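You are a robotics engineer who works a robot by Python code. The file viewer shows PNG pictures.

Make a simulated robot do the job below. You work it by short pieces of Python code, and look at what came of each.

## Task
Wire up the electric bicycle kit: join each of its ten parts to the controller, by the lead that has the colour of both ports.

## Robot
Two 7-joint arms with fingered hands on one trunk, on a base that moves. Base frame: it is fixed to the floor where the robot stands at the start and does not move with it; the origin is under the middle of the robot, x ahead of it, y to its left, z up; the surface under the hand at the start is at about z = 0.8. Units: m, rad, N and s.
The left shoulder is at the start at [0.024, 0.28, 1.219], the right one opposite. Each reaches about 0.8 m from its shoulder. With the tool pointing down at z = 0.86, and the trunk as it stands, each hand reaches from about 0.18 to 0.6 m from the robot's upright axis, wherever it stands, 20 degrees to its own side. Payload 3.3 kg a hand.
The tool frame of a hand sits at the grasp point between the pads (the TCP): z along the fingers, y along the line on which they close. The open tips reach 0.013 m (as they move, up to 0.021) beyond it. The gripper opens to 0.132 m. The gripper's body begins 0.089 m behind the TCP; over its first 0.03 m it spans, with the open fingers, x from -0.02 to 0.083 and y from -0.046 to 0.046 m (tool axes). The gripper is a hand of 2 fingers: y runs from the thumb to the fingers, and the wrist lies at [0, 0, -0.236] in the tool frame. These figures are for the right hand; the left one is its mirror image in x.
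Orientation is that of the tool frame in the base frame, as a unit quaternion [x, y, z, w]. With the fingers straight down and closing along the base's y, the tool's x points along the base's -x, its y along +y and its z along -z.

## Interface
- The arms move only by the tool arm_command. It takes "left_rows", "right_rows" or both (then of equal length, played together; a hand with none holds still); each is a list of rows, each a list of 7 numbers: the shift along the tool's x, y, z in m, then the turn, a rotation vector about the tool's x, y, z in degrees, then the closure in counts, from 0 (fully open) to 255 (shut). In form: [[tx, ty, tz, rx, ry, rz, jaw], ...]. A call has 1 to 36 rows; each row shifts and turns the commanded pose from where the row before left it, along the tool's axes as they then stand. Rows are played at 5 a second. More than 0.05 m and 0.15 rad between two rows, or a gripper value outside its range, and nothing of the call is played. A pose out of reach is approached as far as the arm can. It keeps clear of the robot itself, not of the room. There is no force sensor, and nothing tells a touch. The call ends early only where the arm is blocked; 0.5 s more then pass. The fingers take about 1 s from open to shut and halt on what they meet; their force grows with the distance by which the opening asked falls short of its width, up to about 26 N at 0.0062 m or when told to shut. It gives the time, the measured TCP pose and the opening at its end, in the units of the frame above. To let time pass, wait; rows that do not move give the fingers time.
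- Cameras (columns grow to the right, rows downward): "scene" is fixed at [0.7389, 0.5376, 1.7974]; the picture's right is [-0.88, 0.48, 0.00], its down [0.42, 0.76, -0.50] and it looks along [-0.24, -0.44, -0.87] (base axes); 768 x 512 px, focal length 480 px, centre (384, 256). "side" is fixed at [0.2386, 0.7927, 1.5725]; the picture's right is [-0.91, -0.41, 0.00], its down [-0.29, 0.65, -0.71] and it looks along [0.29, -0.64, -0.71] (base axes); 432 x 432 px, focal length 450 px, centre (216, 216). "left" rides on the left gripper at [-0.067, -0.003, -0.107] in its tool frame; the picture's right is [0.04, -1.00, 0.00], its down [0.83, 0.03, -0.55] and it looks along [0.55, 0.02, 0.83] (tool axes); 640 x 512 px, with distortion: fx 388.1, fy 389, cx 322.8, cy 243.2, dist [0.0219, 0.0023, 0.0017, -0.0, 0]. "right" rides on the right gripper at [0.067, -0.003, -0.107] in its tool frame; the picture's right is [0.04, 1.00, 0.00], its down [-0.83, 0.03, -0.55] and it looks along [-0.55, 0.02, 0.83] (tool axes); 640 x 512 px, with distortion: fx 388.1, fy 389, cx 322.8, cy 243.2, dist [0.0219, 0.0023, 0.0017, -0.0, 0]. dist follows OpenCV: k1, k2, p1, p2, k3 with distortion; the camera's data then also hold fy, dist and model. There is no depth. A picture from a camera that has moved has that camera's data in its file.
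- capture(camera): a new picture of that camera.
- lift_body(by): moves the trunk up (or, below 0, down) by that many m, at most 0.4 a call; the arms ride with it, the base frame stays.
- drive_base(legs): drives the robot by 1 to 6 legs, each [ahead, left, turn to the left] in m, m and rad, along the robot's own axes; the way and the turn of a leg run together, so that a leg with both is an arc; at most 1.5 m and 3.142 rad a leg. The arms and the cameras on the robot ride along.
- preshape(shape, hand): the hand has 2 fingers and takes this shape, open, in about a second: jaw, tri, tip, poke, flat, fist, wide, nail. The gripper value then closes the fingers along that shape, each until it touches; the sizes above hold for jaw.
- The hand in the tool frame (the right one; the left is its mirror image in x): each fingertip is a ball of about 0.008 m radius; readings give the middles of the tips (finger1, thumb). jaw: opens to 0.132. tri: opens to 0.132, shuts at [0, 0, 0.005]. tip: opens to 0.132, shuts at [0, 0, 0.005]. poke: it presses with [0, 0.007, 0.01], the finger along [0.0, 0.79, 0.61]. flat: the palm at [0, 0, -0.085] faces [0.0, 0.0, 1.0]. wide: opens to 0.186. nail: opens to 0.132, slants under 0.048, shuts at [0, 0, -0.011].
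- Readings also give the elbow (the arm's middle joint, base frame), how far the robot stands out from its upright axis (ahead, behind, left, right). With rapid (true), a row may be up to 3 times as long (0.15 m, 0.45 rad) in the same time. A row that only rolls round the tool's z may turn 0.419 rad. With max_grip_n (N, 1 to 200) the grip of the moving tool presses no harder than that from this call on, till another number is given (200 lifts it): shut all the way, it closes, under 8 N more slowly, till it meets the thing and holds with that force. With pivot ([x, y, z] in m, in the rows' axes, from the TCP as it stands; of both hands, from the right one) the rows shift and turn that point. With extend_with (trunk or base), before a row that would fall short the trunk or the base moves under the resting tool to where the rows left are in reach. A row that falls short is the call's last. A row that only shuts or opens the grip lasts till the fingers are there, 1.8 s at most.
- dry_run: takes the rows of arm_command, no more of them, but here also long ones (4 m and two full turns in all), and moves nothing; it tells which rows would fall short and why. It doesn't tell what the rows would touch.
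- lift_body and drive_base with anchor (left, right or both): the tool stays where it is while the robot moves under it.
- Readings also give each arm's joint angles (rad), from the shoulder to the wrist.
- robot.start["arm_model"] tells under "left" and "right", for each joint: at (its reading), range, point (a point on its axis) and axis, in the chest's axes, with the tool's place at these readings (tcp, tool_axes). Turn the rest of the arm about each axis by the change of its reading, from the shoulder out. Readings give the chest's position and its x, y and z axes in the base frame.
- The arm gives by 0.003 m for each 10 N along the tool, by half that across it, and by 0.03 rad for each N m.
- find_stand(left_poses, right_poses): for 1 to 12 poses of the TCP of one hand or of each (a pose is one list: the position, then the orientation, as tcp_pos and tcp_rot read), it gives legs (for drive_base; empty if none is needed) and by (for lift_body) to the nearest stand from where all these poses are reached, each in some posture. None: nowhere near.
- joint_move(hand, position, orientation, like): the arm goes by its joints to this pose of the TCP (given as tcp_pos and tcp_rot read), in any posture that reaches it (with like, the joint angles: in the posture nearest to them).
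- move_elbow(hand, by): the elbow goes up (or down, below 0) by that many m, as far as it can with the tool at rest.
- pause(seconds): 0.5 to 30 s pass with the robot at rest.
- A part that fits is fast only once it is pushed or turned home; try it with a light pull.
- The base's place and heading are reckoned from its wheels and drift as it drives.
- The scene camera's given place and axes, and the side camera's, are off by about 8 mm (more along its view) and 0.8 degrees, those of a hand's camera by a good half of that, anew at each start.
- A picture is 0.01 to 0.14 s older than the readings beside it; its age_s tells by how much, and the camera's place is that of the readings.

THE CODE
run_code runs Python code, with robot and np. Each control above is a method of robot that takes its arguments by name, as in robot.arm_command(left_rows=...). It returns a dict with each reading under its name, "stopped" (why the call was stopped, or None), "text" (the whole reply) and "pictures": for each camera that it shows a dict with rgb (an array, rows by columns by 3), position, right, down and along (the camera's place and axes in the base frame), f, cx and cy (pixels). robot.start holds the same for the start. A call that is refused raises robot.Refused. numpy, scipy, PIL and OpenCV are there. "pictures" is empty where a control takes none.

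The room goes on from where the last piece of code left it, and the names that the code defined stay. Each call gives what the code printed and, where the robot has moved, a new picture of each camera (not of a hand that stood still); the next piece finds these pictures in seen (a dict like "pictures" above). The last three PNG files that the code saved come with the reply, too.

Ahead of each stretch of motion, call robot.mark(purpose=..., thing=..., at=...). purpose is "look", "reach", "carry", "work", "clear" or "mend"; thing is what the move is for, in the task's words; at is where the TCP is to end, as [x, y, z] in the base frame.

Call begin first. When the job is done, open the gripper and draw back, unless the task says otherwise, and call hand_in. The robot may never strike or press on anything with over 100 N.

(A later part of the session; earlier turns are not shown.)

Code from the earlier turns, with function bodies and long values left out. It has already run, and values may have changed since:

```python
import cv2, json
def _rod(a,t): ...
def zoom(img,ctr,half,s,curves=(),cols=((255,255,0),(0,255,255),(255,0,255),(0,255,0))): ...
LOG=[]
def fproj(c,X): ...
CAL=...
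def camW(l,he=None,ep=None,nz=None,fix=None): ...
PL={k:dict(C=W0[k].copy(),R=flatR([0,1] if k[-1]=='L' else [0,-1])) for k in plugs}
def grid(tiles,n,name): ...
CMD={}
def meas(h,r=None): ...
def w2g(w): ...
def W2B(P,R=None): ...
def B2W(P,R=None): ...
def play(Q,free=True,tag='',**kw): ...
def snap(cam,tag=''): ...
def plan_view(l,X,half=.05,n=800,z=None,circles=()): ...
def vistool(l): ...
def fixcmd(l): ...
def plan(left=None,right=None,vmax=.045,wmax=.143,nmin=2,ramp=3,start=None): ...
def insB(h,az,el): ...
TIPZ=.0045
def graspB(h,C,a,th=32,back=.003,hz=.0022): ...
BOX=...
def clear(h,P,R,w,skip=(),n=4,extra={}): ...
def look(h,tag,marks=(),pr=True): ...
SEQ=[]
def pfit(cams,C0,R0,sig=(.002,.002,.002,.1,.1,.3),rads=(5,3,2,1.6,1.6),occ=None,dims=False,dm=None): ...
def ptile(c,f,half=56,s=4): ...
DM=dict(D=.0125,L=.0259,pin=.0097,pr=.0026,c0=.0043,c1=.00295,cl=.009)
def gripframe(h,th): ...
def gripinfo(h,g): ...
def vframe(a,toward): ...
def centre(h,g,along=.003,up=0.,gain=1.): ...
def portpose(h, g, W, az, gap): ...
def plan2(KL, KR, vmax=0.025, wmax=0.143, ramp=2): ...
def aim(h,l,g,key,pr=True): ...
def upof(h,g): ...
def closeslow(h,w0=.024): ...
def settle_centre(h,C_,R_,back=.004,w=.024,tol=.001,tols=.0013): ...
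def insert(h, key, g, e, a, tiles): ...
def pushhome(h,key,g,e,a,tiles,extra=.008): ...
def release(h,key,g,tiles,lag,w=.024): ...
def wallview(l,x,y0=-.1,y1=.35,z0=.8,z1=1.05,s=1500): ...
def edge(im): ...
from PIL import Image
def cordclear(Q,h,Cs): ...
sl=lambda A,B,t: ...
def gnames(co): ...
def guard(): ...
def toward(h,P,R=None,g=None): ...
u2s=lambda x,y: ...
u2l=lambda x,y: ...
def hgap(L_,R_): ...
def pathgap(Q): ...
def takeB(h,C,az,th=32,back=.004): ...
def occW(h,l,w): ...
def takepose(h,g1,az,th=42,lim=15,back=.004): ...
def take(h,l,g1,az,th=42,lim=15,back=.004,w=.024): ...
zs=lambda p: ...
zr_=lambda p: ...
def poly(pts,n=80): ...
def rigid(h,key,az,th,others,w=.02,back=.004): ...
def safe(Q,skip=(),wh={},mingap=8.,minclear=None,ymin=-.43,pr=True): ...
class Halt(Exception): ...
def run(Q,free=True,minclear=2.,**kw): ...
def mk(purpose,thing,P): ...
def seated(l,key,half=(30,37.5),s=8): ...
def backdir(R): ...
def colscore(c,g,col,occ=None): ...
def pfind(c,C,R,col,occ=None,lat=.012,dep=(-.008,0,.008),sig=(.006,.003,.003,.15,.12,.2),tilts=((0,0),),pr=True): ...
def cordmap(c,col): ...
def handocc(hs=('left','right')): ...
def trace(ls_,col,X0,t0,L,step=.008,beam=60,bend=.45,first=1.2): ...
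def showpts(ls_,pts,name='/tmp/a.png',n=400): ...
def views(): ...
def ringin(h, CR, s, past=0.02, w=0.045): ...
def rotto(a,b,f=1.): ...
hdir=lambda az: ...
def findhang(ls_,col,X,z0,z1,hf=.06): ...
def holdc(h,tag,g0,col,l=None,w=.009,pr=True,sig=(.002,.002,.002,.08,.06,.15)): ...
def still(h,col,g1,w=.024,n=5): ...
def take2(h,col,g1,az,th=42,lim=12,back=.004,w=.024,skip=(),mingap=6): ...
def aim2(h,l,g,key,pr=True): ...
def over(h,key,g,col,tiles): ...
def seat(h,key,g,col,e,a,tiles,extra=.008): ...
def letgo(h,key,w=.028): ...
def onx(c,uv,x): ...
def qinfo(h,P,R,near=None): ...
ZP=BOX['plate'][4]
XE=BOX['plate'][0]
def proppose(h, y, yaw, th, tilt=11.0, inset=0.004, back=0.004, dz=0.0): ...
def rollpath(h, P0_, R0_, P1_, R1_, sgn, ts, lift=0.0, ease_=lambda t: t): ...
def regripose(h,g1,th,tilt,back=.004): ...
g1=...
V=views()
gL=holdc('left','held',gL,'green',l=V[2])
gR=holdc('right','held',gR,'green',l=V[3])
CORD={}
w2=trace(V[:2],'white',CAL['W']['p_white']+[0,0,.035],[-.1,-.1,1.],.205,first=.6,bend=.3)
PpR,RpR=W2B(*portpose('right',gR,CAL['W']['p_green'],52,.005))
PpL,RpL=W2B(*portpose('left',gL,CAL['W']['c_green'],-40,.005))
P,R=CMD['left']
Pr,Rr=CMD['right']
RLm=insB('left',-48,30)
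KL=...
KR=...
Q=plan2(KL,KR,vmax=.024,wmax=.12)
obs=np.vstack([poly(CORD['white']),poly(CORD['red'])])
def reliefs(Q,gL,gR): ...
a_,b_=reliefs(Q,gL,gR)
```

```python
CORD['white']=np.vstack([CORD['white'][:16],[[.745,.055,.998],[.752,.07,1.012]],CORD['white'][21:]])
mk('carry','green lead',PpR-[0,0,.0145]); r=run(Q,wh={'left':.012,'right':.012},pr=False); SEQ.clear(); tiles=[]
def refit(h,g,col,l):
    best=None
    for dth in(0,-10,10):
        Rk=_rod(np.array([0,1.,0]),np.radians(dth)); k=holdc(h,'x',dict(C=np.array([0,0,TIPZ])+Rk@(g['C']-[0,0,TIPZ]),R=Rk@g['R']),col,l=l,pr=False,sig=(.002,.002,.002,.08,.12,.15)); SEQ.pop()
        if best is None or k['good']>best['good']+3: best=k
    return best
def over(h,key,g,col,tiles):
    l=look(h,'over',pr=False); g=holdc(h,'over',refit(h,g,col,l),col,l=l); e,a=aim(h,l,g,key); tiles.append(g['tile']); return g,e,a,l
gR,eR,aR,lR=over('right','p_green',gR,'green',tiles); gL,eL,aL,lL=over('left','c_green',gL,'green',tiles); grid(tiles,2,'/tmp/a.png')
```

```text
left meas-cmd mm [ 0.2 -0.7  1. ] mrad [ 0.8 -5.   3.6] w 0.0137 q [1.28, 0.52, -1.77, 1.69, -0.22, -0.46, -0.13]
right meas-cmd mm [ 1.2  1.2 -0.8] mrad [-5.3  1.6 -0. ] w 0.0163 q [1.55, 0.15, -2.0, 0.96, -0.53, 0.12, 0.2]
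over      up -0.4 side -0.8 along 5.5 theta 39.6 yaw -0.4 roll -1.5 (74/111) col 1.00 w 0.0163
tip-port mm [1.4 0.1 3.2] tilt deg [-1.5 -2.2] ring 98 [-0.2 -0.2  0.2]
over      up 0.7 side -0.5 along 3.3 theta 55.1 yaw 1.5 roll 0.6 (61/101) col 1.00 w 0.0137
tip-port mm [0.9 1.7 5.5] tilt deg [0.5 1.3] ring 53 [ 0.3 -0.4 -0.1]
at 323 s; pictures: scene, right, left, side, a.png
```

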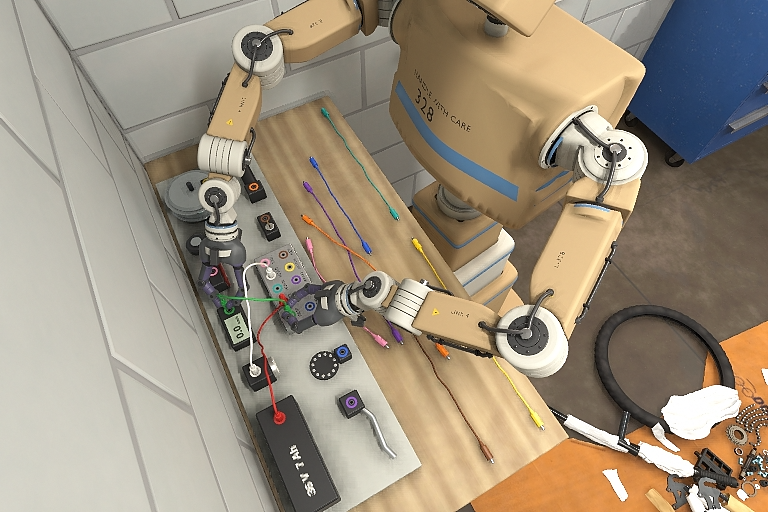

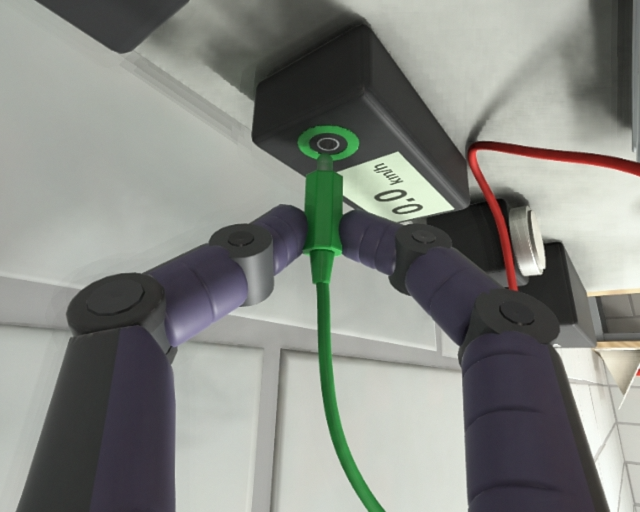

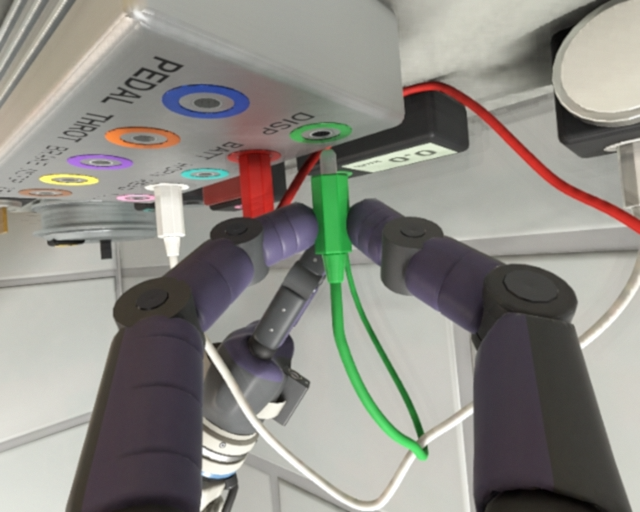

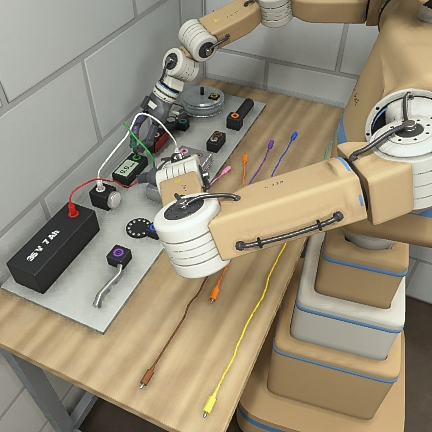

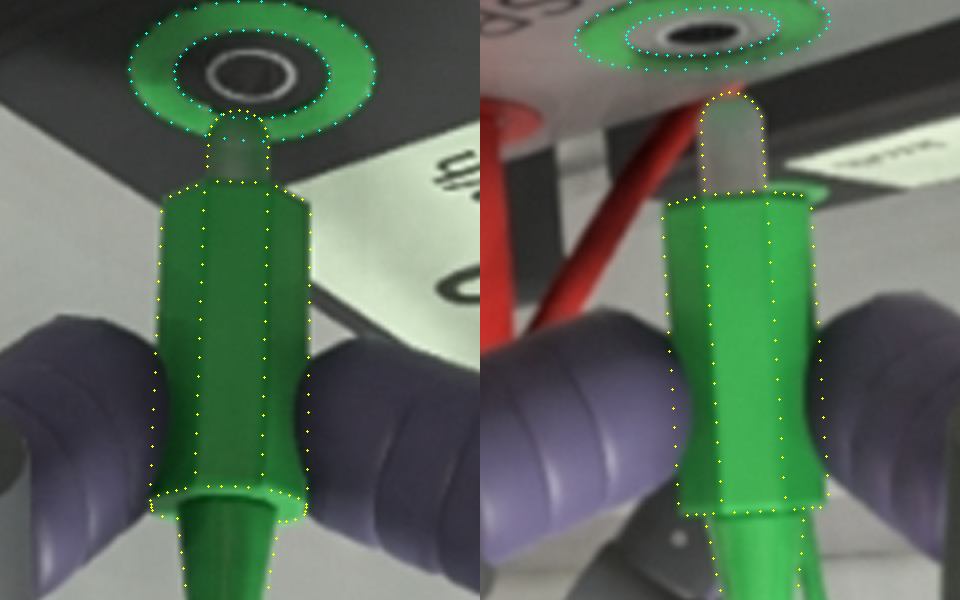

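```python
tiles=[]; mk('work','green lead',PpR-[0,0,.0145]); gR,eR,aR,okR=seat('right','p_green',gR,'green',eR,aR,tiles); print(okR); okL=False
if okR:
    letgo('right','p_green',w=.03); gL,eL,aL,lL=over('left','c_green',gL,'green',[]); mk('work','green lead',PpL-[0,0,.0145]); gL,eL,aL,okL=seat('left','c_green',gL,'green',eL,aL,tiles); print(okL)
grid([cv2.resize(t,(320,400)) for t in tiles],6,'/tmp/a.png')
```

```text
right meas-cmd mm [ 0.2 -0.1 -0.1] mrad [-4.2  3.3 -1.8] w 0.0163 q [1.52, 0.18, -2.0, 0.99, -0.49, 0.09, 0.19]
entering  up -0.1 side -1.0 along 4.5 theta 40.4 yaw 0.2 roll 2.8 (68/107) col 1.00 w 0.0163
tip-port mm [-0.9  0.2 -1.9] tilt deg [-1.8 -1.2] ring 60 [ 0.2 -0.4  1.7]
right meas-cmd mm [2.5 2.  4.6] mrad [ 3.7 -2.8 -1.9] w 0.0164 q [1.49, 0.17, -2.0, 0.95, -0.46, 0.09, 0.17]
home      up -0.6 side -0.8 along 4.4 theta 40.5 yaw -0.5 roll -0.1 (61/94) col 0.69 w 0.0164
tip-port mm [ 1.2  1.1 -9.9] tilt deg [-0.9 -1.4] ring 22 [ 1.9  2.  -0.7]
lag [2.3 2.1 4.7]
right meas-cmd mm [ 1.7  0.1 -1.9] mrad [-7.5  5.8 -1.8] w 0.0161 q [1.5, 0.16, -2.0, 0.95, -0.48, 0.09, 0.18]
pull [ 1.5  0.2 -1.8]
pulled    up -1.2 side -0.7 along 3.3 theta 32.9 yaw -1.2 roll -2.1 (36/67) col 0.97 w 0.0161
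tip-port mm [ 2.5  4.2 -6.8] tilt deg [3.8 3.8] ring 31 [ 2.1  3.8 -1. ]
False
at 327 s; pictures: scene, right, side, a.png
```

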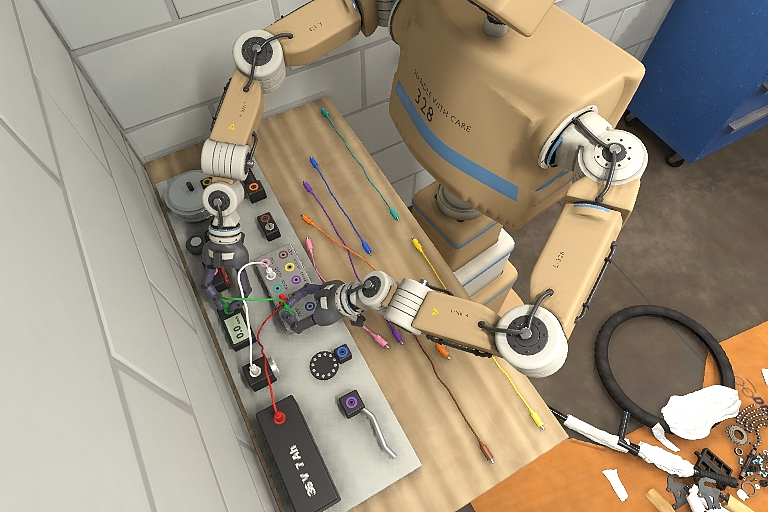

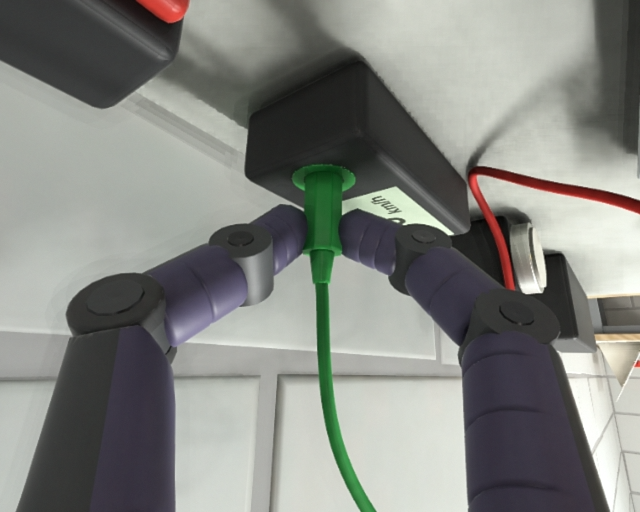

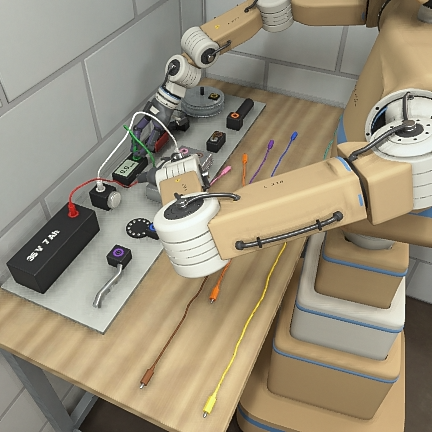

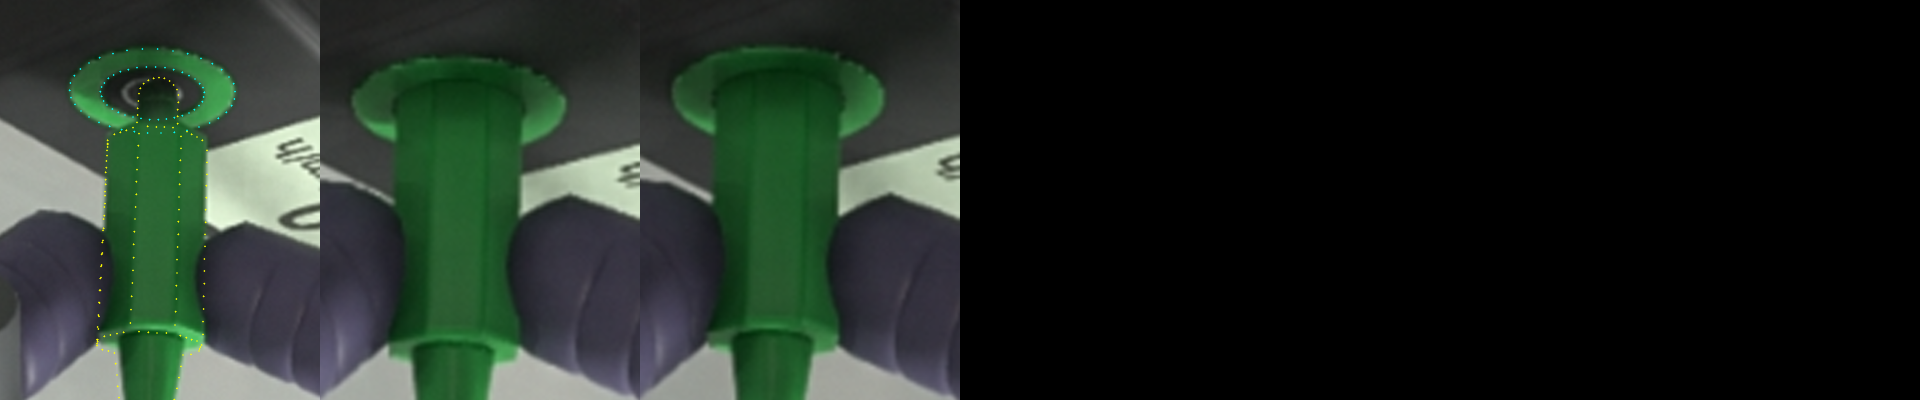

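```python
def pshift(a,b,box_):
    x0,y0,x1,y1=box_; f=lambda im:cv2.resize(im.astype(np.float32),None,fx=4,fy=4,interpolation=cv2.INTER_CUBIC); m=9
    r=cv2.matchTemplate(f(b[y0-m:y1+m,x0-m:x1+m]),f(a[y0:y1,x0:x1]),cv2.TM_CCOEFF_NORMED); j,i=np.unravel_index(r.argmax(),r.shape); return np.array([i/4-m,j/4-m]),float(r.max())
def lifted(lh,lp,g):
    tc=g['tc']; a=g['R'][:,2]; u=fproj(tc,g['C']+a*DM['L']/2); v=fproj(tc,g['C']-a*.0155); u=u.astype(int); v=v.astype(int)
    s1,c1=pshift(lh['c']['rgb'],lp['c']['rgb'],(u[0]-38,u[1]-26,u[0]+38,u[1]-8)); s2,c2=pshift(lh['c']['rgb'],lp['c']['rgb'],(v[0]-22,v[1]-12,v[0]+22,v[1]+12)); d=(s2-s1)[1]*.33
    print('plug rose %.2f mm against its ring'%d,np.round([s1,s2],2).tolist(),'match %.2f %.2f'%(c1,c2)); return d
def seat(h,key,g,col,e,a,tiles,extra=.0085):
    P,R=CMD[h]; Rn=rotto(a,[0,0,-1],.6 if np.hypot(*a[:2])>.05 else 0)@R; tip=g['C']+g['R'][:,2]*(DM['L']/2+DM['pin']); dP=R@tip-Rn@tip
    play({h:[(P+dP-[e[0],e[1],0]+[0,0,-max(e[2]-.002,0)*.8],Rn,255.),(P+dP-e+[0,0,-.0032],Rn,255.)]},free=False)
    l=look(h,'entering',pr=False); g=holdc(h,'entering',g,col,l=l); e,a=aim(h,l,g,key); tiles.append(g['tile']); gi=g; z0=meas(h)[0][2]; e0=e[2]
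    if not(e[2]<-.0012 and np.hypot(*e[:2])<.0022): return g,e,a,False
    P,R=CMD[h]; d=DM['pin']+e[2]+extra; lat=np.r_[np.clip(a[:2],-.05,.05)*.012-e[:2]*.3,0]; off0=meas(h)[0]-P
    play({h:[(P+lat*min(1,(i+1)/2)+[0,0,-d*(i+1)/3],R,255.) for i in range(3)]},free=False)
    lh=look(h,'home',pr=False); g=holdc(h,'home',g,col,l=lh); e,a=aim(h,lh,g,key); tiles.append(zoom(lh['c']['rgb'],(327,212),(48,60),5)); lag=meas(h)[0]-CMD[h][0]-off0; dep=e0+meas(h)[0][2]-z0; print('lag',np.round(lag*1e3,1),'depth by arm %.1f'%(dep*1e3))
    if dep>-.0092 or (e[2]>-.0083 and g['good']>55): return g,e,a,False
    P,R=CMD[h]; lag[:2]*=.5; play({h:[(P+lag*.6,R,255.),(P+lag+[0,0,.0045],R,255.)]},free=False); pl=(meas(h)[0]-CMD[h][0]-off0); print('pull',np.round(pl*1e3,1))
    lp=snap(h,'pulled'); tiles.append(zoom(lp['c']['rgb'],(327,212),(48,60),5)); d=lifted(lh,lp,gi)
    return gi,e,a,bool(abs(d)<.7 and pl[2]<-.0012)
hs=[x for x in LOG if x['cam']=='right' and x['tag'] in('home','pulled')][-2:]; d=lifted(hs[0],hs[1],holdc('right','x',gR,'green',l=hs[0],pr=False)); tiles=[]
if abs(d)<.7:
    letgo('right','p_green',w=.03); gL,eL,aL,lL=over('left','c_green',gL,'green',[]); mk('work','green lead',PpL-[0,0,.0145]); gL,eL,aL,okL=seat('left','c_green',gL,'green',eL,aL,tiles); print(okL); grid([cv2.resize(t,(320,400)) for t in tiles],3,'/tmp/a.png')
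```

```text
plug rose 0.17 mm against its ring [[0.0, -3.25], [0.0, -2.75]] match 0.92 0.98
right meas-cmd mm [ 1.   1.7 -1.3] mrad [-3.6  4.9  1.6] w 0.0298 q [1.5, 0.16, -2.0, 0.94, -0.48, 0.1, 0.17]
over      up -0.0 side -0.6 along 3.4 theta 56.1 yaw 1.5 roll 1.2 (68/102) col 1.00 w 0.0137
tip-port mm [1.6 1.1 6.1] tilt deg [-0.4  1.9] ring 62 [ 0.1 -0.2 -0.1]
left meas-cmd mm [ 2.3 -0.9  2.1] mrad [-1.  -4.7  4.4] w 0.0138 q [1.26, 0.51, -1.78, 1.68, -0.19, -0.46, -0.15]
entering  up 0.5 side -0.4 along 3.0 theta 55.1 yaw 1.2 roll -0.0 (59/105) col 0.87 w 0.0138
tip-port mm [ 0. -0. -2.] tilt deg [0.7 1.4] ring 46 [-0.2  0.1 -0.2]
left meas-cmd mm [ 2.1 -1.4  8.2] mrad [ -7.4 -11.9   2.5] w 0.0145 q [1.23, 0.5, -1.78, 1.65, -0.15, -0.45, -0.18]
home      up -1.2 side -0.0 along 1.6 theta 56.6 yaw 0.7 roll -0.3 (56/88) col 0.86 w 0.0145
tip-port mm [  0.9  -1.7 -10.9] tilt deg [0.3 2.4] ring 28 [-1.8  0.3 -1.5]
lag [-0.2 -0.5  6.1] depth by arm -12.1
left meas-cmd mm [ 2.4 -1.3 -0.5] mrad [3.7 0.2 3.4] w 0.014 q [1.24, 0.5, -1.78, 1.66, -0.18, -0.46, -0.16]
pull [ 0.1 -0.4 -2.6]
plug rose 1.24 mm against its ring [[0.0, -4.0], [0.25, -0.25]] match 0.98 0.95
False
at 331 s; pictures: scene, right, left, side, a.png
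```

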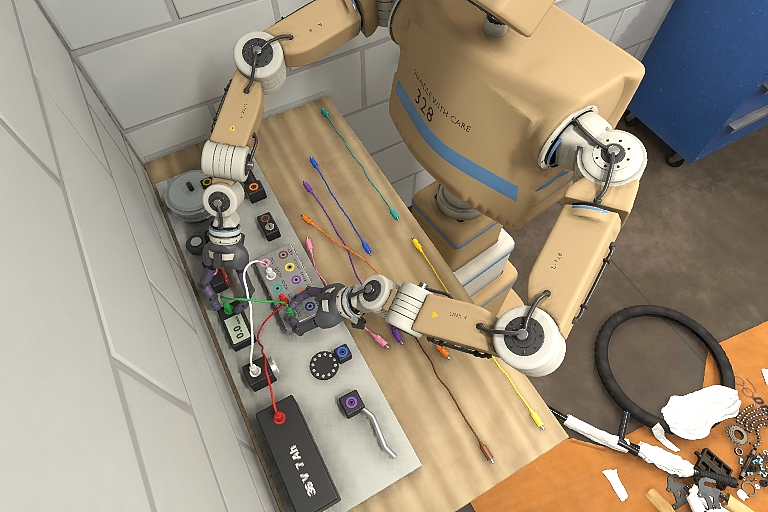

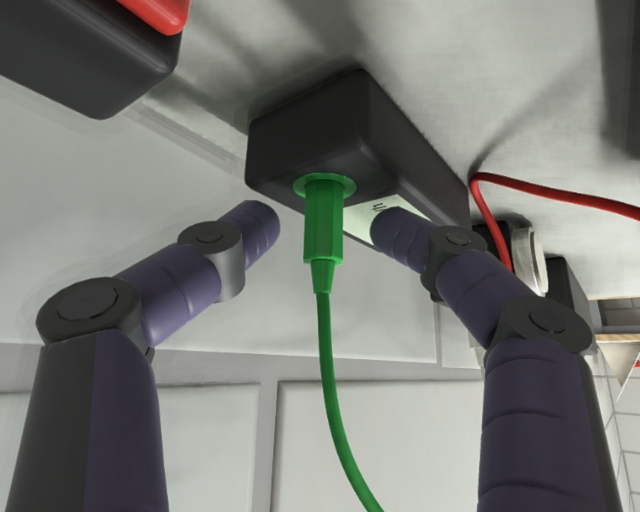

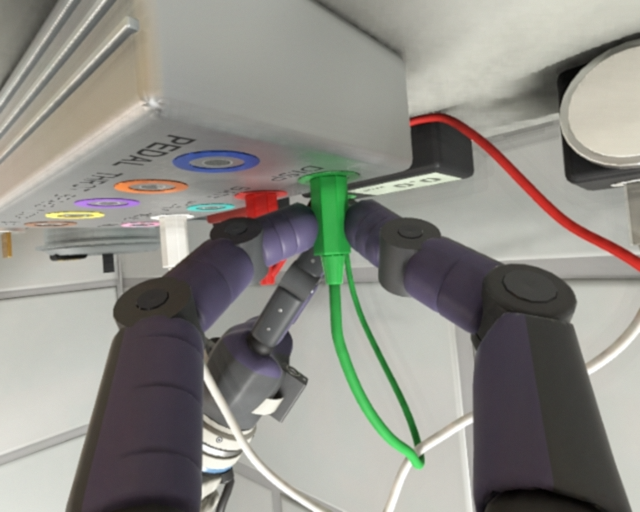

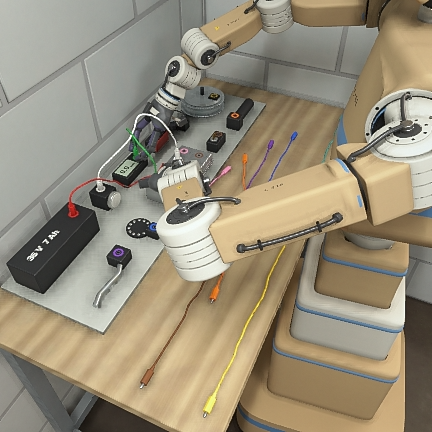

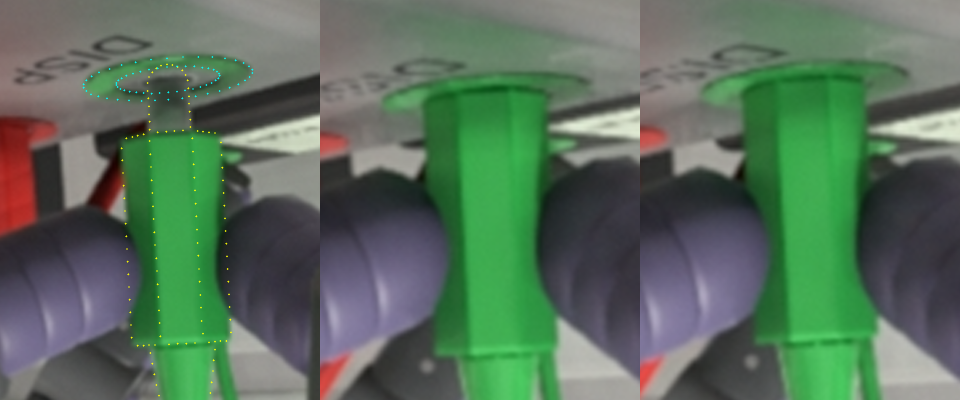

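```python
def lifted(lh,lp,g):
    tc=g['tc']; a=g['R'][:,2]; u=fproj(tc,g['C']+a*DM['L']/2).astype(int); v=fproj(tc,g['C']-a*.018).astype(int)
    s1,c1=pshift(lh['c']['rgb'],lp['c']['rgb'],(u[0]-38,u[1]-26,u[0]+38,u[1]-8)); s2,c2=pshift(lh['c']['rgb'],lp['c']['rgb'],(v[0]-13,v[1]-15,v[0]+13,v[1]+20)); d=(s2-s1)[1]*.33
    print('plug rose %.2f mm against its ring'%d,np.round([s1,s2],2).tolist(),'match %.2f %.2f'%(c1,c2)); return d
hs=[x for x in LOG if x['cam']=='left' and x['tag'] in('home','pulled')][-2:]; lifted(hs[0],hs[1],gL)
ls=snap('scene'); Image.fromarray(plan_view(ls,(.60,.2),half=.15,n=750)).save('/tmp/a.png')
def findprop(h,ys,skip,yaws=(20,30,40,50),th=32,w=.019):
    o=[]
    for y in ys:
        for yaw in yaws:
            P,R,C,a=proppose(h,y,yaw,th,inset=.0045-.00005*yaw); P0_,R0_,_,_=proppose(h,y,yaw,th,tilt=0,inset=.0045-.00005*yaw,dz=.003); c=min(clear(h,P,R,w,skip=skip+('plate','table'),n=1)[0],clear(h,P0_,R0_,w,skip=skip+('plate','table'),n=1)[0])
            tip=C+a*.023; dt=min(np.hypot(max(x0-tip[0],tip[0]-x1,0),max(y0-tip[1],tip[1]-y1,0)) for k,(x0,x1,y0,y1,z) in BOX.items() if k!='plate')
            if c[0]>2 and dt>.006: o.append((round(y,3),yaw,c,round(dt*1e3),(qinfo(h,P,R) or [0,None])[:2]))
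    for x in o: print(x)
findprop('right',np.r_[np.arange(.16,.2,.01),np.arange(.26,.33,.015)],('pink_L',))
P,R=graspB('right',PL['pink_L']['C'],[-.1,1,0],32,.0035,.0014); print(clear('right',P,R,.018,skip=('pink_L',)),qinfo('right',P,R))
```

```text
plug rose 0.00 mm against its ring [[0.0, -4.0], [0.0, -4.0]] match 0.98 0.93
(np.float64(0.16), 50, (4.2, 'ctrl', 'fknuck'), 26, ([0.6, -0.1, -1.6, 1.4, 0.7, -0.9, 2.0], 0.34))
(np.float64(0.17), 40, (3.5, 'ctrl', 'flink'), 13, ([0.6, 0.0, -1.4, 1.4, 0.4, -0.8, 2.0], 0.42))
(np.float64(0.17), 50, (9.3, 'ctrl', 'flink'), 16, ([0.6, -0.1, -1.6, 1.3, 0.7, -0.9, 2.0], 0.3))
(np.float64(0.18), 50, (14.3, 'ctrl', 'flink'), 6, ([0.6, -0.1, -1.6, 1.3, 0.7, -0.9, 2.0], 0.27))
(np.float64(0.275), 50, (4.7, 'pedal', 'flink'), 25, [0, None])
(np.float64(0.29), 40, (4.1, 'pedal', 'fmid'), 27, [0, None])
(np.float64(0.29), 50, (11.3, 'pedal', 'flink'), 24, [0, None])
(np.float64(0.305), 20, (7.4, 'pedal', 'fprox'), 34, ([0.8, -0.4, -1.3, 0.7, -0.1, -0.3, 2.0], 0.0))
(np.float64(0.305), 30, (5.9, 'pedal', 'fmid'), 30, [0, None])
(np.float64(0.305), 40, (9.5, 'pedal', 'fmid'), 27, [0, None])
(np.float64(0.305), 50, (18.3, 'pedal', 'fmid'), 24, [0, None])
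(np.float64(0.32), 20, (9.0, 'brake', 'fknuck'), 35, [0, None])
(np.float64(0.32), 30, (14.3, 'brake', 'fknuck'), 31, [0, None])
(np.float64(0.32), 40, (20.4, 'brake', 'fknuck'), 27, [0, None])
(np.float64(0.32), 50, (24.3, 'brake', 'fnail'), 24, [0, None])
[(-0.6, 'table', 'fnail'), (0.5, 'purple_L', 'tnail'), (0.7, 'purple_L.rel', 'tdist'), (9.0, 'purple_L.pin', 'tnail')] ([0.8, -0.1, -1.2, 1.0, -0.7, -0.0, 2.1], 0.35, [0.48, -0.21, 1.02])
at 331 s; pictures: a.png
```

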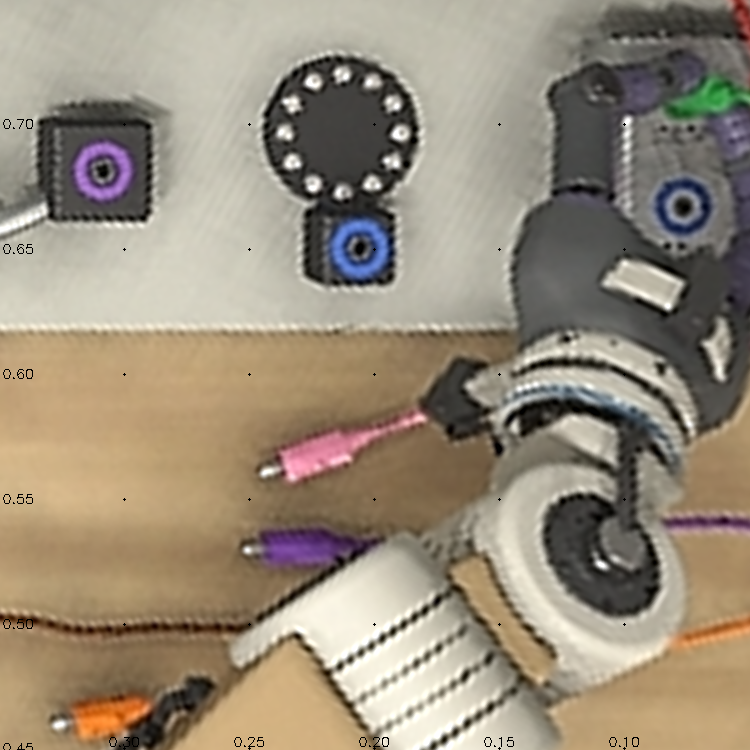

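```python
CORD['green']=poly([CAL['W']['c_green']+[0,0,.035],(.725,.112,.94),(.755,.122,.985),(.79,.08,.965),(.815,.03,.915),CAL['W']['p_green']+[0,0,.035]],30)
def obst(): return np.vstack([poly(v) for v in CORD.values()])
PL['pink_L'].update(C=np.array([.5675,.222,.8064]),R=vframe([-.32,.95,0],[0,0,1.])); PL['purple_L']['C'][:2]=[.531,.2315]
mk('clear','green lead',CMD['left'][0]+backdir(CMD['left'][1])*.04); letgo('left','c_green',w=.026)
Pg,Rg=W2B(*graspB('right',PL['pink_L']['C'],PL['pink_L']['R'][:,2],32,.0035,.0014)); Phv=Pg-Rg[:,2]*.022+[0,0,.016]; print(clear('right',Pg,Rg,.018,skip=('pink_L',)),qinfo('right',Pg,Rg))
P,R=CMD['left']; Pr,Rr=CMD['right']; b=backdir(R); br=backdir(Rr); RLw=insB('left',-42,42); PLw=np.array([.60,.33,1.0])
P1=np.array([.745,-.06,1.02])
for sg in(1,-1):
    K,ph=rollpath('right',P1,Rr,Phv+[0,-.012,.02],Rg,sg,(.2,.4,.6,.8,1.),lift=.035)
    KR=[(Pr+br*.025+[0,0,.012],Rr,w2g(.03)),(np.array([.785,-.045,.95]),Rr,w2g(.024)),(P1,Rr,w2g(.02))]+[(p,r_,w2g(.018)) for p,r_ in K]+[(Phv,Rg,w2g(.018))]
    KL=[(P+b*.028+[0,0,.01],R,w2g(.026)),(P+b*.07+[0,.03,.055],R,w2g(.024)),(PLw+[.01,-.07,-.025],RLw,w2g(.024))]+[(PLw,RLw,w2g(.024))]*6
    Q=plan2(KL,KR,vmax=.035); print(sg,round(ph,2))
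    if safe(Q,minclear=2): break
cordclear(Q,'right',obst()); cordclear(Q,'left',obst())
```

```text
left meas-cmd mm [ 1.9 -1.1  0.8] mrad [ 0.5 -3.4  2.4] w 0.0265 q [1.24, 0.5, -1.78, 1.66, -0.18, -0.46, -0.17]
[(-0.5, 'table', 'fnail'), (6.3, 'plate', 'flink'), (6.5, 'ctrl', 'palm'), (8.7, 'purple_L', 'tnail')] ([1.1, -0.2, -1.9, 0.6, -0.3, 0.7, 2.5], 0.19, [0.5, -0.16, 1.08])
1 2.44
left n28 margin 0.36(q4) end [1.22, 1.33, -1.18, 2.08, -0.81, 0.06, -0.13] elbow y 0.44..0.57 z>1.12 clear ((5.7, 'c_green', 'tball'), 0)
right n28 margin 0.27(q2) end [1.09, -0.13, -1.43, 0.67, -0.81, 0.44, 2.07] elbow y -0.39..-0.18 z>1.08 clear ((7.6, 'p_green', 'tball'), 0)
arm gap 0.152 hand gap ((87.0, 'fnail', 'fmid'), 0)
right cord clearance (19.8, 0, 'tball') end (41.9, 27, 'wrist')
left cord clearance (17.8, 0, 'tball') end (198.6, 27, 'tnail')
at 332 s; pictures: scene, left, side
```

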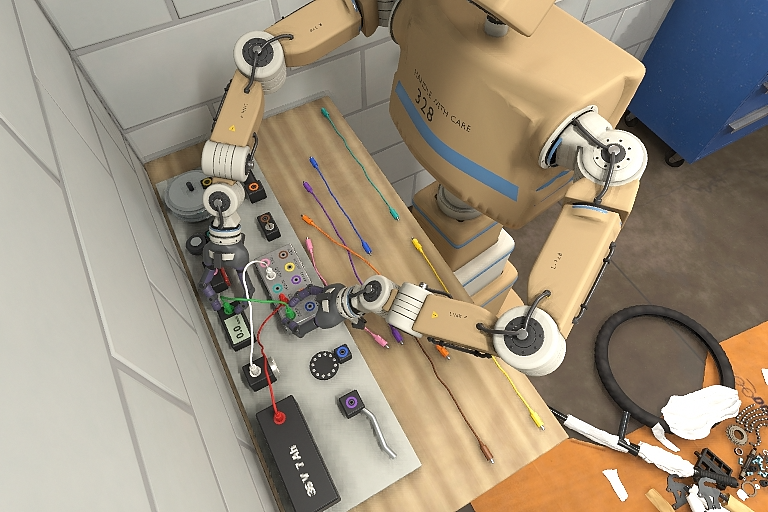

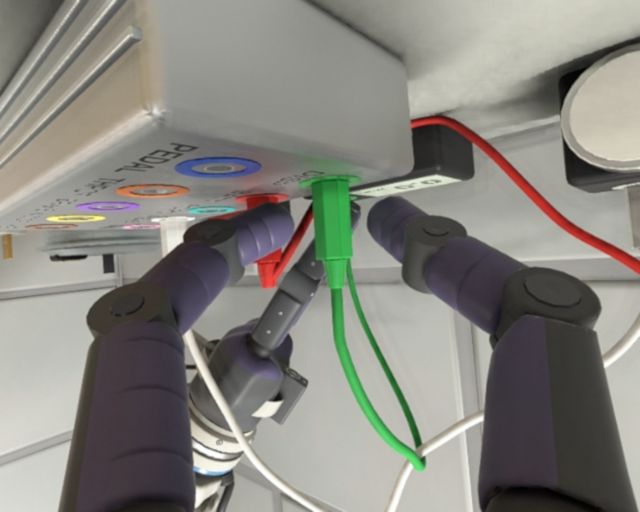

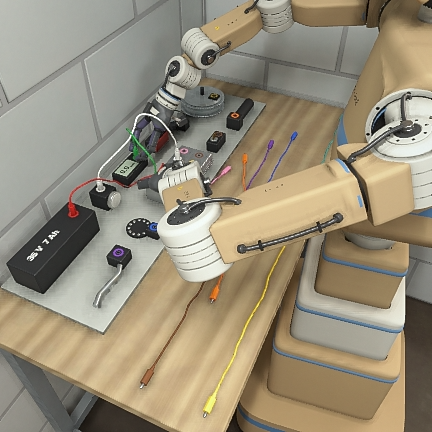

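```python
mk('reach','pink lead',Pg); r=run(Q,pr=False)
l=look('right','hover'); c=camW(l); g1=pfind(c,PL['pink_L']['C'],PL['pink_L']['R'],'pink',occ=occW('right',l,.018),lat=.006,dep=(0,),sig=(.0004,.003,.003,.1,.01,.05)); grid([ptile(c,g1,60,4)],1,'/tmp/a.png')
```

```text
left meas-cmd mm [ 0.2  1.5 -0.2] mrad [-3.4  3.9 -6.3] w 0.0237 q [1.67, 1.35, -1.69, 2.1, -0.69, 0.09, -0.09]
right meas-cmd mm [ 0.  -0.6  1.4] mrad [ 2.7 -3.1 -2.1] w 0.0171 q [1.12, -0.06, -1.57, 0.84, -0.65, 0.46, 2.26]
right marks ['p_blue'] [] err 0.0 nz [ 0.4  0.2  0.4  0.2 -0.3 -0. ]
pink C [0.57   0.2211 0.8051] axis [-0.34  0.94  0.03] 77/126 col 0.85
at 338 s; pictures: scene, right, left, side, a.png
```

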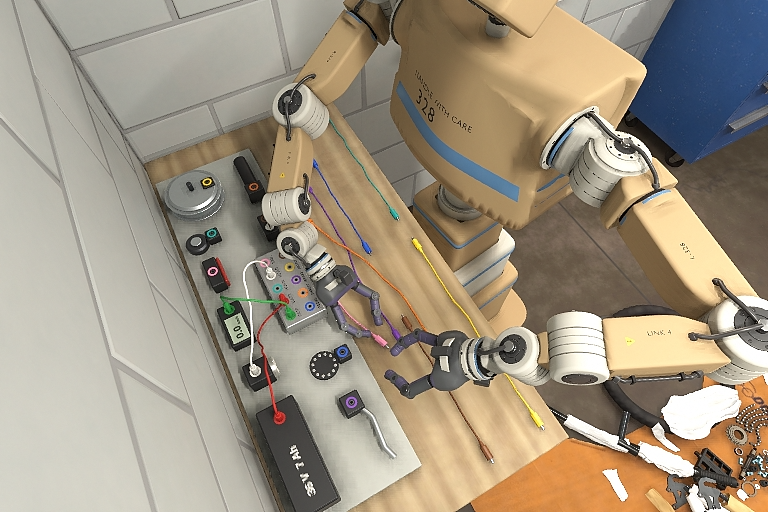

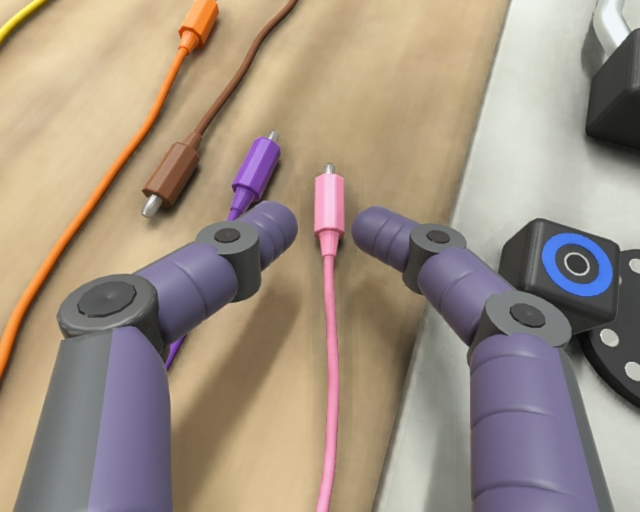

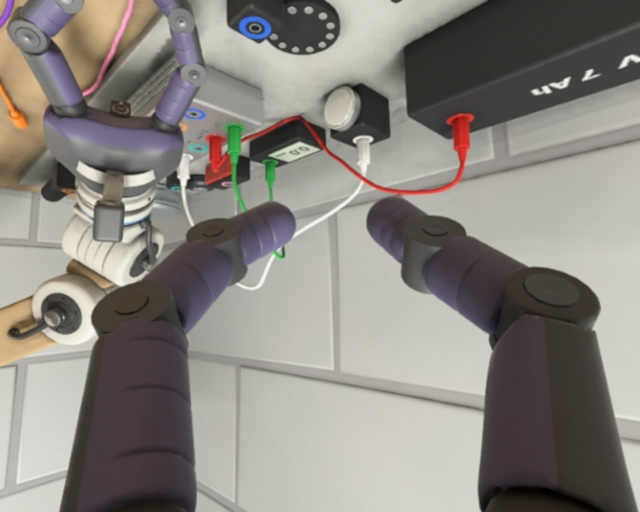

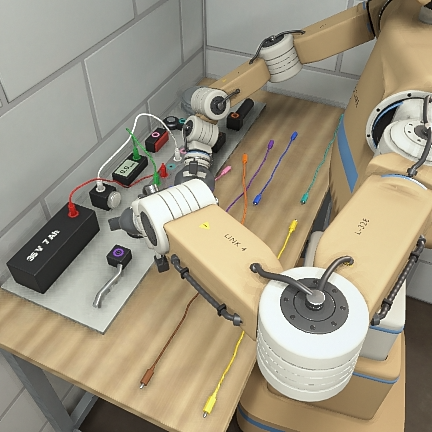

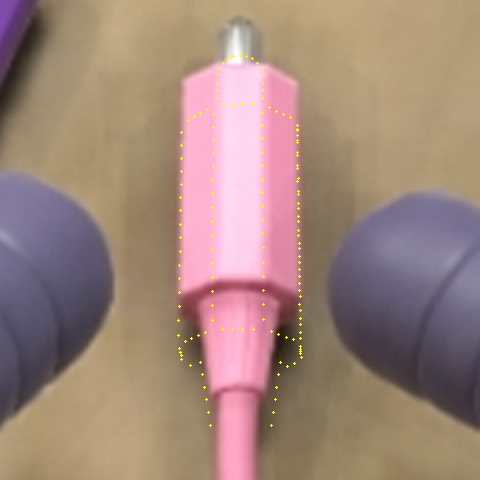

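```python
_pfind0=pfind
def pfind(c,C,R,col,occ=None,lat=.012,dep=(-.008,0,.008),sig=(.006,.003,.003,.15,.12,.2),tilts=((0,0),),pr=True):
    g0=_pfind0(c,C,R,col,occ,lat,dep,sig,tilts,False); sc_=lambda g:g['good']*(.3+max(colscore(c,g,col,occ),0)); best=(sc_(g0),g0); C0=g0['C'].copy()
    if sig[0]<.002: C0[2]=C[2]
    for dz in(-.006,-.004,-.002,0,.002,.004,.006):
        g=pfit([c],C0+g0['R'][:,2]*dz,g0['R'] if sig[0]>=.002 else vframe(g0['R'][:,2]*[1,1,0],[0,0,1.]),sig,rads=(3.5,2,1.6),occ=occ); s=sc_(g)
        if s>best[0]: best=(s,g)
    g=best[1]; g['c']=c; g['cs']=colscore(c,g,col,occ)
    if pr: print(col,'C',np.round(g['C'],4),'axis',np.round(g['R'][:,2],2),'%d/%d'%(g['good'],g['n']),'col %.2f'%g['cs'])
    return g
g1=pfind(c,PL['pink_L']['C'],PL['pink_L']['R'],'pink',occ=occW('right',l,.018),lat=.006,dep=(0,),sig=(.0004,.003,.003,.1,.01,.05)); grid([ptile(c,g1,60,4)],1,'/tmp/a.png')
def tablepick(h,col,key,l,g1,y,yaw,grip=10,th=32,mid_=None):
    fixcmd(l); C=g1['C'].copy(); C[2]=.8064; Pg,Rg=W2B(*graspB(h,C,g1['R'][:,2],th,.0035,.0002)); gc=w2g(.0175)
    Pq,Rq,Cq,aq=proppose(h,y,yaw,th,tilt=0,inset=.0045-.00005*yaw,dz=.003); Pq,Rq=W2B(Pq,Rq); d=Pq-Pg; d[2]=0; n=np.linalg.norm(d)
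    KC=[(Pg+d*min(.003/n,.1)+[0,0,.011],sl(Rg,Rq,.03),255.)]+(mid_(Pg,Rg,Pq,Rq) if mid_ else [(Pg+d*.5+[0,0,.021],sl(Rg,Rq,.6),255.)])+[(Pq-d*min(.003/n,.1)+[0,0,.007],Rq,255.),(Pq,Rq,255.)]
    Q1=plan(**{h:[(Pg-Rg[:,2]*.004+[0,0,.007],Rg,gc),(Pg,Rg,gc)]},vmax=.012,ramp=1); Q2=plan(**{h:KC},vmax=.022,ramp=1,start={h:(Pg,Rg)}); Q2[h]=[(p,r_,255.) for p,r_,_ in Q2[h]]
    ok=safe({h:Q1[h]+Q2[h]},skip=(key,'table','plate'),wh={h:.012},minclear=0); pc=min(clear(h,*B2W(p,r_),.012,skip=(key,)+tuple(k for k in BOX if k!='plate')+tuple(PL)+('table',),n=1)[0][0] for p,r_,_ in Q2[h][1:]); print('plate clearance on the carry',pc)
    return dict(ok=ok,h=h,col=col,key=key,Q1=Q1,KC=KC,Pg=Pg,Rg=Rg,Pq=Pq,Rq=Rq,Cq=Cq,aq=aq,grip=grip,th=th,g1=g1,C=C)
T=tablepick('right','pink','pink_L',l,g1,.171,42,mid_=lambda Pg,Rg,Pq,Rq:[(Pg+(Pq-Pg)*[.35,.4,0]+[0,0,.022],sl(Rg,Rq,.62),255.)])
```

```text
pink C [0.5683 0.2253 0.8063] axis [-0.34  0.94  0.  ] 116/148 col 1.00
right vis-cmd mm [-0.  -0.8  1.4] mrad [ 0.9 -3.6  2.9]
right n13 margin 0.10(q2) end [0.67, 0.08, -1.48, 1.47, 0.2, -0.78, 2.38] elbow y -0.25..-0.13 z>0.98 clear ((5.6, 'ctrl', 'palm'), 3)
arm gap 0.229 hand gap ((134.8, 'fnail', 'cam'), 4)
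plate clearance on the carry 1.1
at 338 s; pictures: a.png
```

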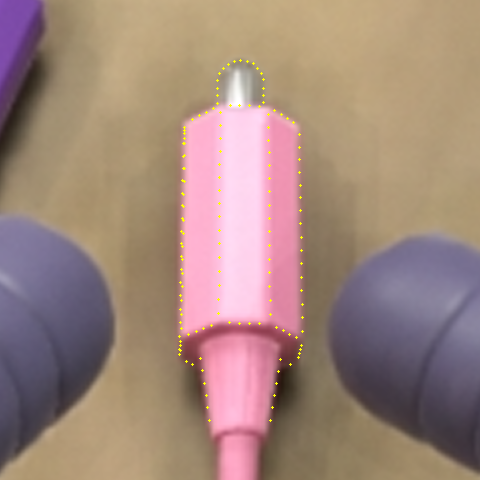

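```python
def dopick(T):
    h,col,key,Pg,Rg=T['h'],T['col'],T['key'],T['Pg'],T['Rg']; gc=w2g(.0175)
    mk('reach',col+' lead',Pg); run(T['Q1'],free=False,minclear=-2.5,skip=(key,),pr=False); Pm,Rm=meas(h); bz=(Pm+Rm[:,2]*TIPZ)[2]; P2=Pg-[0,0,np.clip(bz-.8078,0,.003)*1.3]; l0=snap(h,'at')
    r=play({h:[(P2,Rg,gc),(P2,Rg,255.)]},free=False,max_grip_n=T['grip']); Pm,Rm=meas(h); print('ball z %.4f -> %.4f'%(bz,(Pm+Rm[:,2]*TIPZ)[2]),r[h+'_fingertips']); l1=snap(h,'shut')
    mk('carry',col+' lead',T['Pq']); run(plan(**{h:T['KC']},vmax=.022,ramp=1),free=False,skip=(key,'table','plate'),wh={h:.012},minclear=0,pr=False)
    for k in PL:
        if k.startswith(col): PL[k]['gone']=True
    l=look(h,'propped',pr=False); SEQ.clear(); Fr=gripframe(h,T['th']); g=dict(C=np.array([0,0,TIPZ])+Fr@[-.002,0,.0035],R=Fr)
    g=holdc(h,'at',g,col,l=l0,w=.0175); g=holdc(h,'shut',g,col,l=l1); g=holdc(h,'propped',g,col,l=l); P,R=vistool(l); C=P+R@g['C']; print('plug',np.round(C,4),'want',np.round(T['Cq']-[0,0,.003],4)); T.update(g=g,l=l,Cnow=C); grid(SEQ,3,'/tmp/a.png')
dopick(T)
```

```text
right meas-cmd mm [0.8 1.3 3.5] mrad [5.9 5.8 4. ] w 0.0185 q [1.13, -0.26, -1.91, 0.52, -0.35, 0.73, 2.48]
right meas-cmd mm [-1.5  0.6  5.2] mrad [ 8.3 10.6  7.9] w 0.0065 q [1.13, -0.26, -1.98, 0.52, -0.26, 0.76, 2.56]
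ball z 0.8101 -> 0.8088 [[-0.0009, 0.0115, 0.0062], [0.0001, -0.0149, 0.0057]]
right meas-cmd mm [-0.8  1.8  2.1] mrad [ 4.5  1.8 -1.2] w 0.0094 q [0.81, 0.09, -1.66, 1.5, 0.21, -0.82, 2.58]
at        up -4.8 side -0.1 along 3.4 theta 32.2 yaw 0.5 roll -4.2 (97/146) col 1.00 w 0.0094
shut      up -4.1 side -1.1 along 2.7 theta 31.5 yaw -0.0 roll -0.0 (64/102) col 0.98 w 0.0094
propped   up -3.7 side -2.0 along 2.1 theta 34.4 yaw 0.2 roll -2.2 (83/103) col 0.67 w 0.0094
plug [0.6188 0.1758 0.8183] want [0.6236 0.174  0.8164]
at 344 s; pictures: scene, right, side, a.png
```

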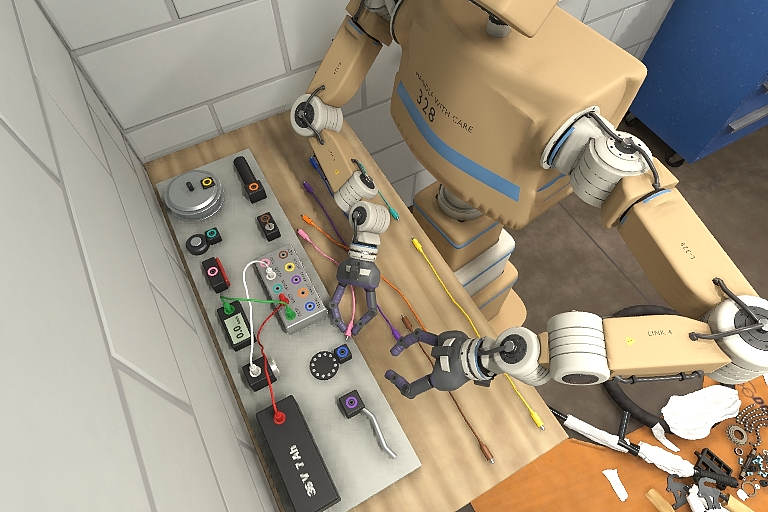

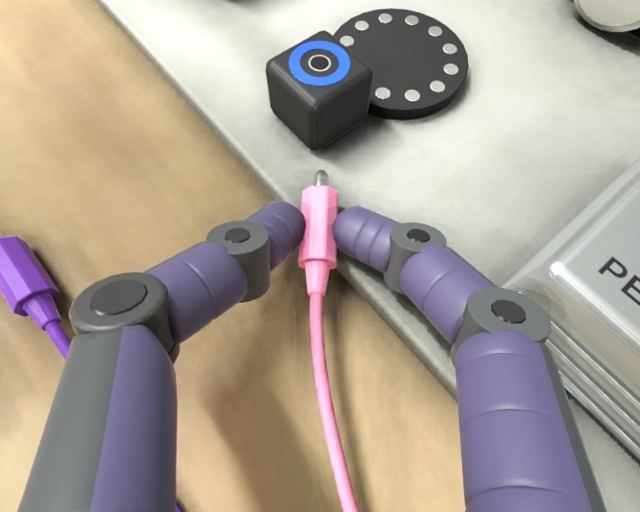

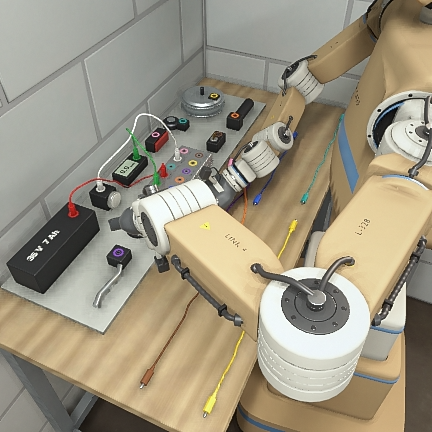

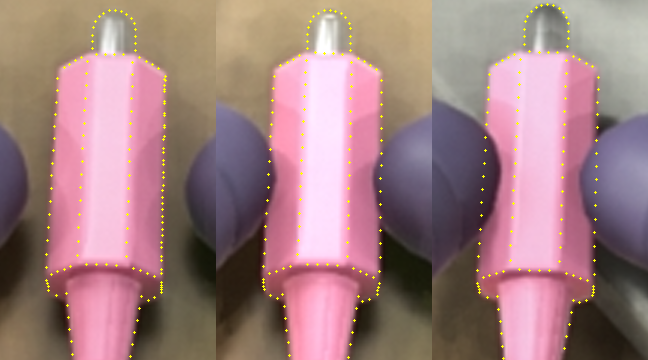

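```python
def setdown(T,dy=0.):
    h,col=T['h'],T['col']; want=T['Cq']-[0,-dy,.003]; d=want-T['Cnow']; P,R=CMD[h]; d=W2B(d+P)-W2B(P); Pm,Rm=meas(h); print('move',np.round(d*1e3,1),clear(h,*B2W(Pm+d,Rm),.019,skip=('plate','table'),n=2))
    P2=P+d-[0,0,.0005]; play({h:[(P+d*[1,1,0],R,255.),(P2,R,255.),(P2,R,w2g(.019))]},free=False,max_grip_n=200)
    l=look(h,'lying',pr=False); c=camW(l); want[2]=ZP+.00625
    g1=pfind(c,want,vframe(T['aq'],[0,0,1.]),col,occ=occW(h,l,.019),lat=.005,dep=(0,),sig=(.001,.003,.003,.15,.05,.2)); T.update(g2=g1,l2=l); SEQ.clear(); SEQ.append(ptile(c,g1,(36,60),3)); return g1
def regrip(T,tilt=11,th=None):
    h,col,g1=T['h'],T['col'],T['g2']; fixcmd(T['l2']); g1['C'][2]=ZP+.0064; Pt,Rt=W2B(*regripose(h,g1,th or T['th'],tilt)); P,R=CMD[h]; gc=w2g(.019); cl=clear(h,*B2W(Pt,Rt),.018,skip=('table',),n=3); print(cl)
    if cl[0][0]<-1: raise Halt('tight')
    mk('reach',col+' lead',Pt); play({h:[((P+Pt)/2+[0,0,.0007],sl(R,Rt,.5),gc),(Pt,Rt,gc)]},free=False); g=dict(C=Rt.T@(W2B(g1['C'])-Pt),R=Rt.T@g1['R'])
    for it in range(2):
        g=holdc(h,'around',g,col,w=.018)
        if upof(h,g)>-.0016 and abs(g['C'][1])<.0025: break
        if it: raise Halt('not level')
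        P,R=centre(h,g,.004); g['C']=g['C']-R.T@(P-CMD[h][0]); play({h:[(P,R,gc)]},free=False)
    P,R=CMD[h]; play({h:[(P,R,w2g(.014)),(P,R,w2g(.010)),(P,R,255.)]},free=False); g=holdc(h,'shut',g,col); T['g']=g; return g
try:
    g1=setdown(T)
    if g1['good']>70 and g1['C'][0]>XE+.002 and abs(g1['R'][2,2])<.08: g=regrip(T)
finally: grid(SEQ,4,'/tmp/a.png')
```

```text
move [ 4.8 -1.8 -1.8] [(1.4, 'ctrl', 'flink'), (24.7, 'pedal', 'tnail')]
right meas-cmd mm [-1.7  2.1  2.4] mrad [ 6.3 -0.4  1.6] w 0.0196 q [0.8, 0.09, -1.65, 1.48, 0.21, -0.8, 2.58]
pink C [0.6209 0.175  0.8189] axis [0.68 0.73 0.1 ] 95/120 col 0.94
at 345 s; pictures: scene, right, side, a.png
```

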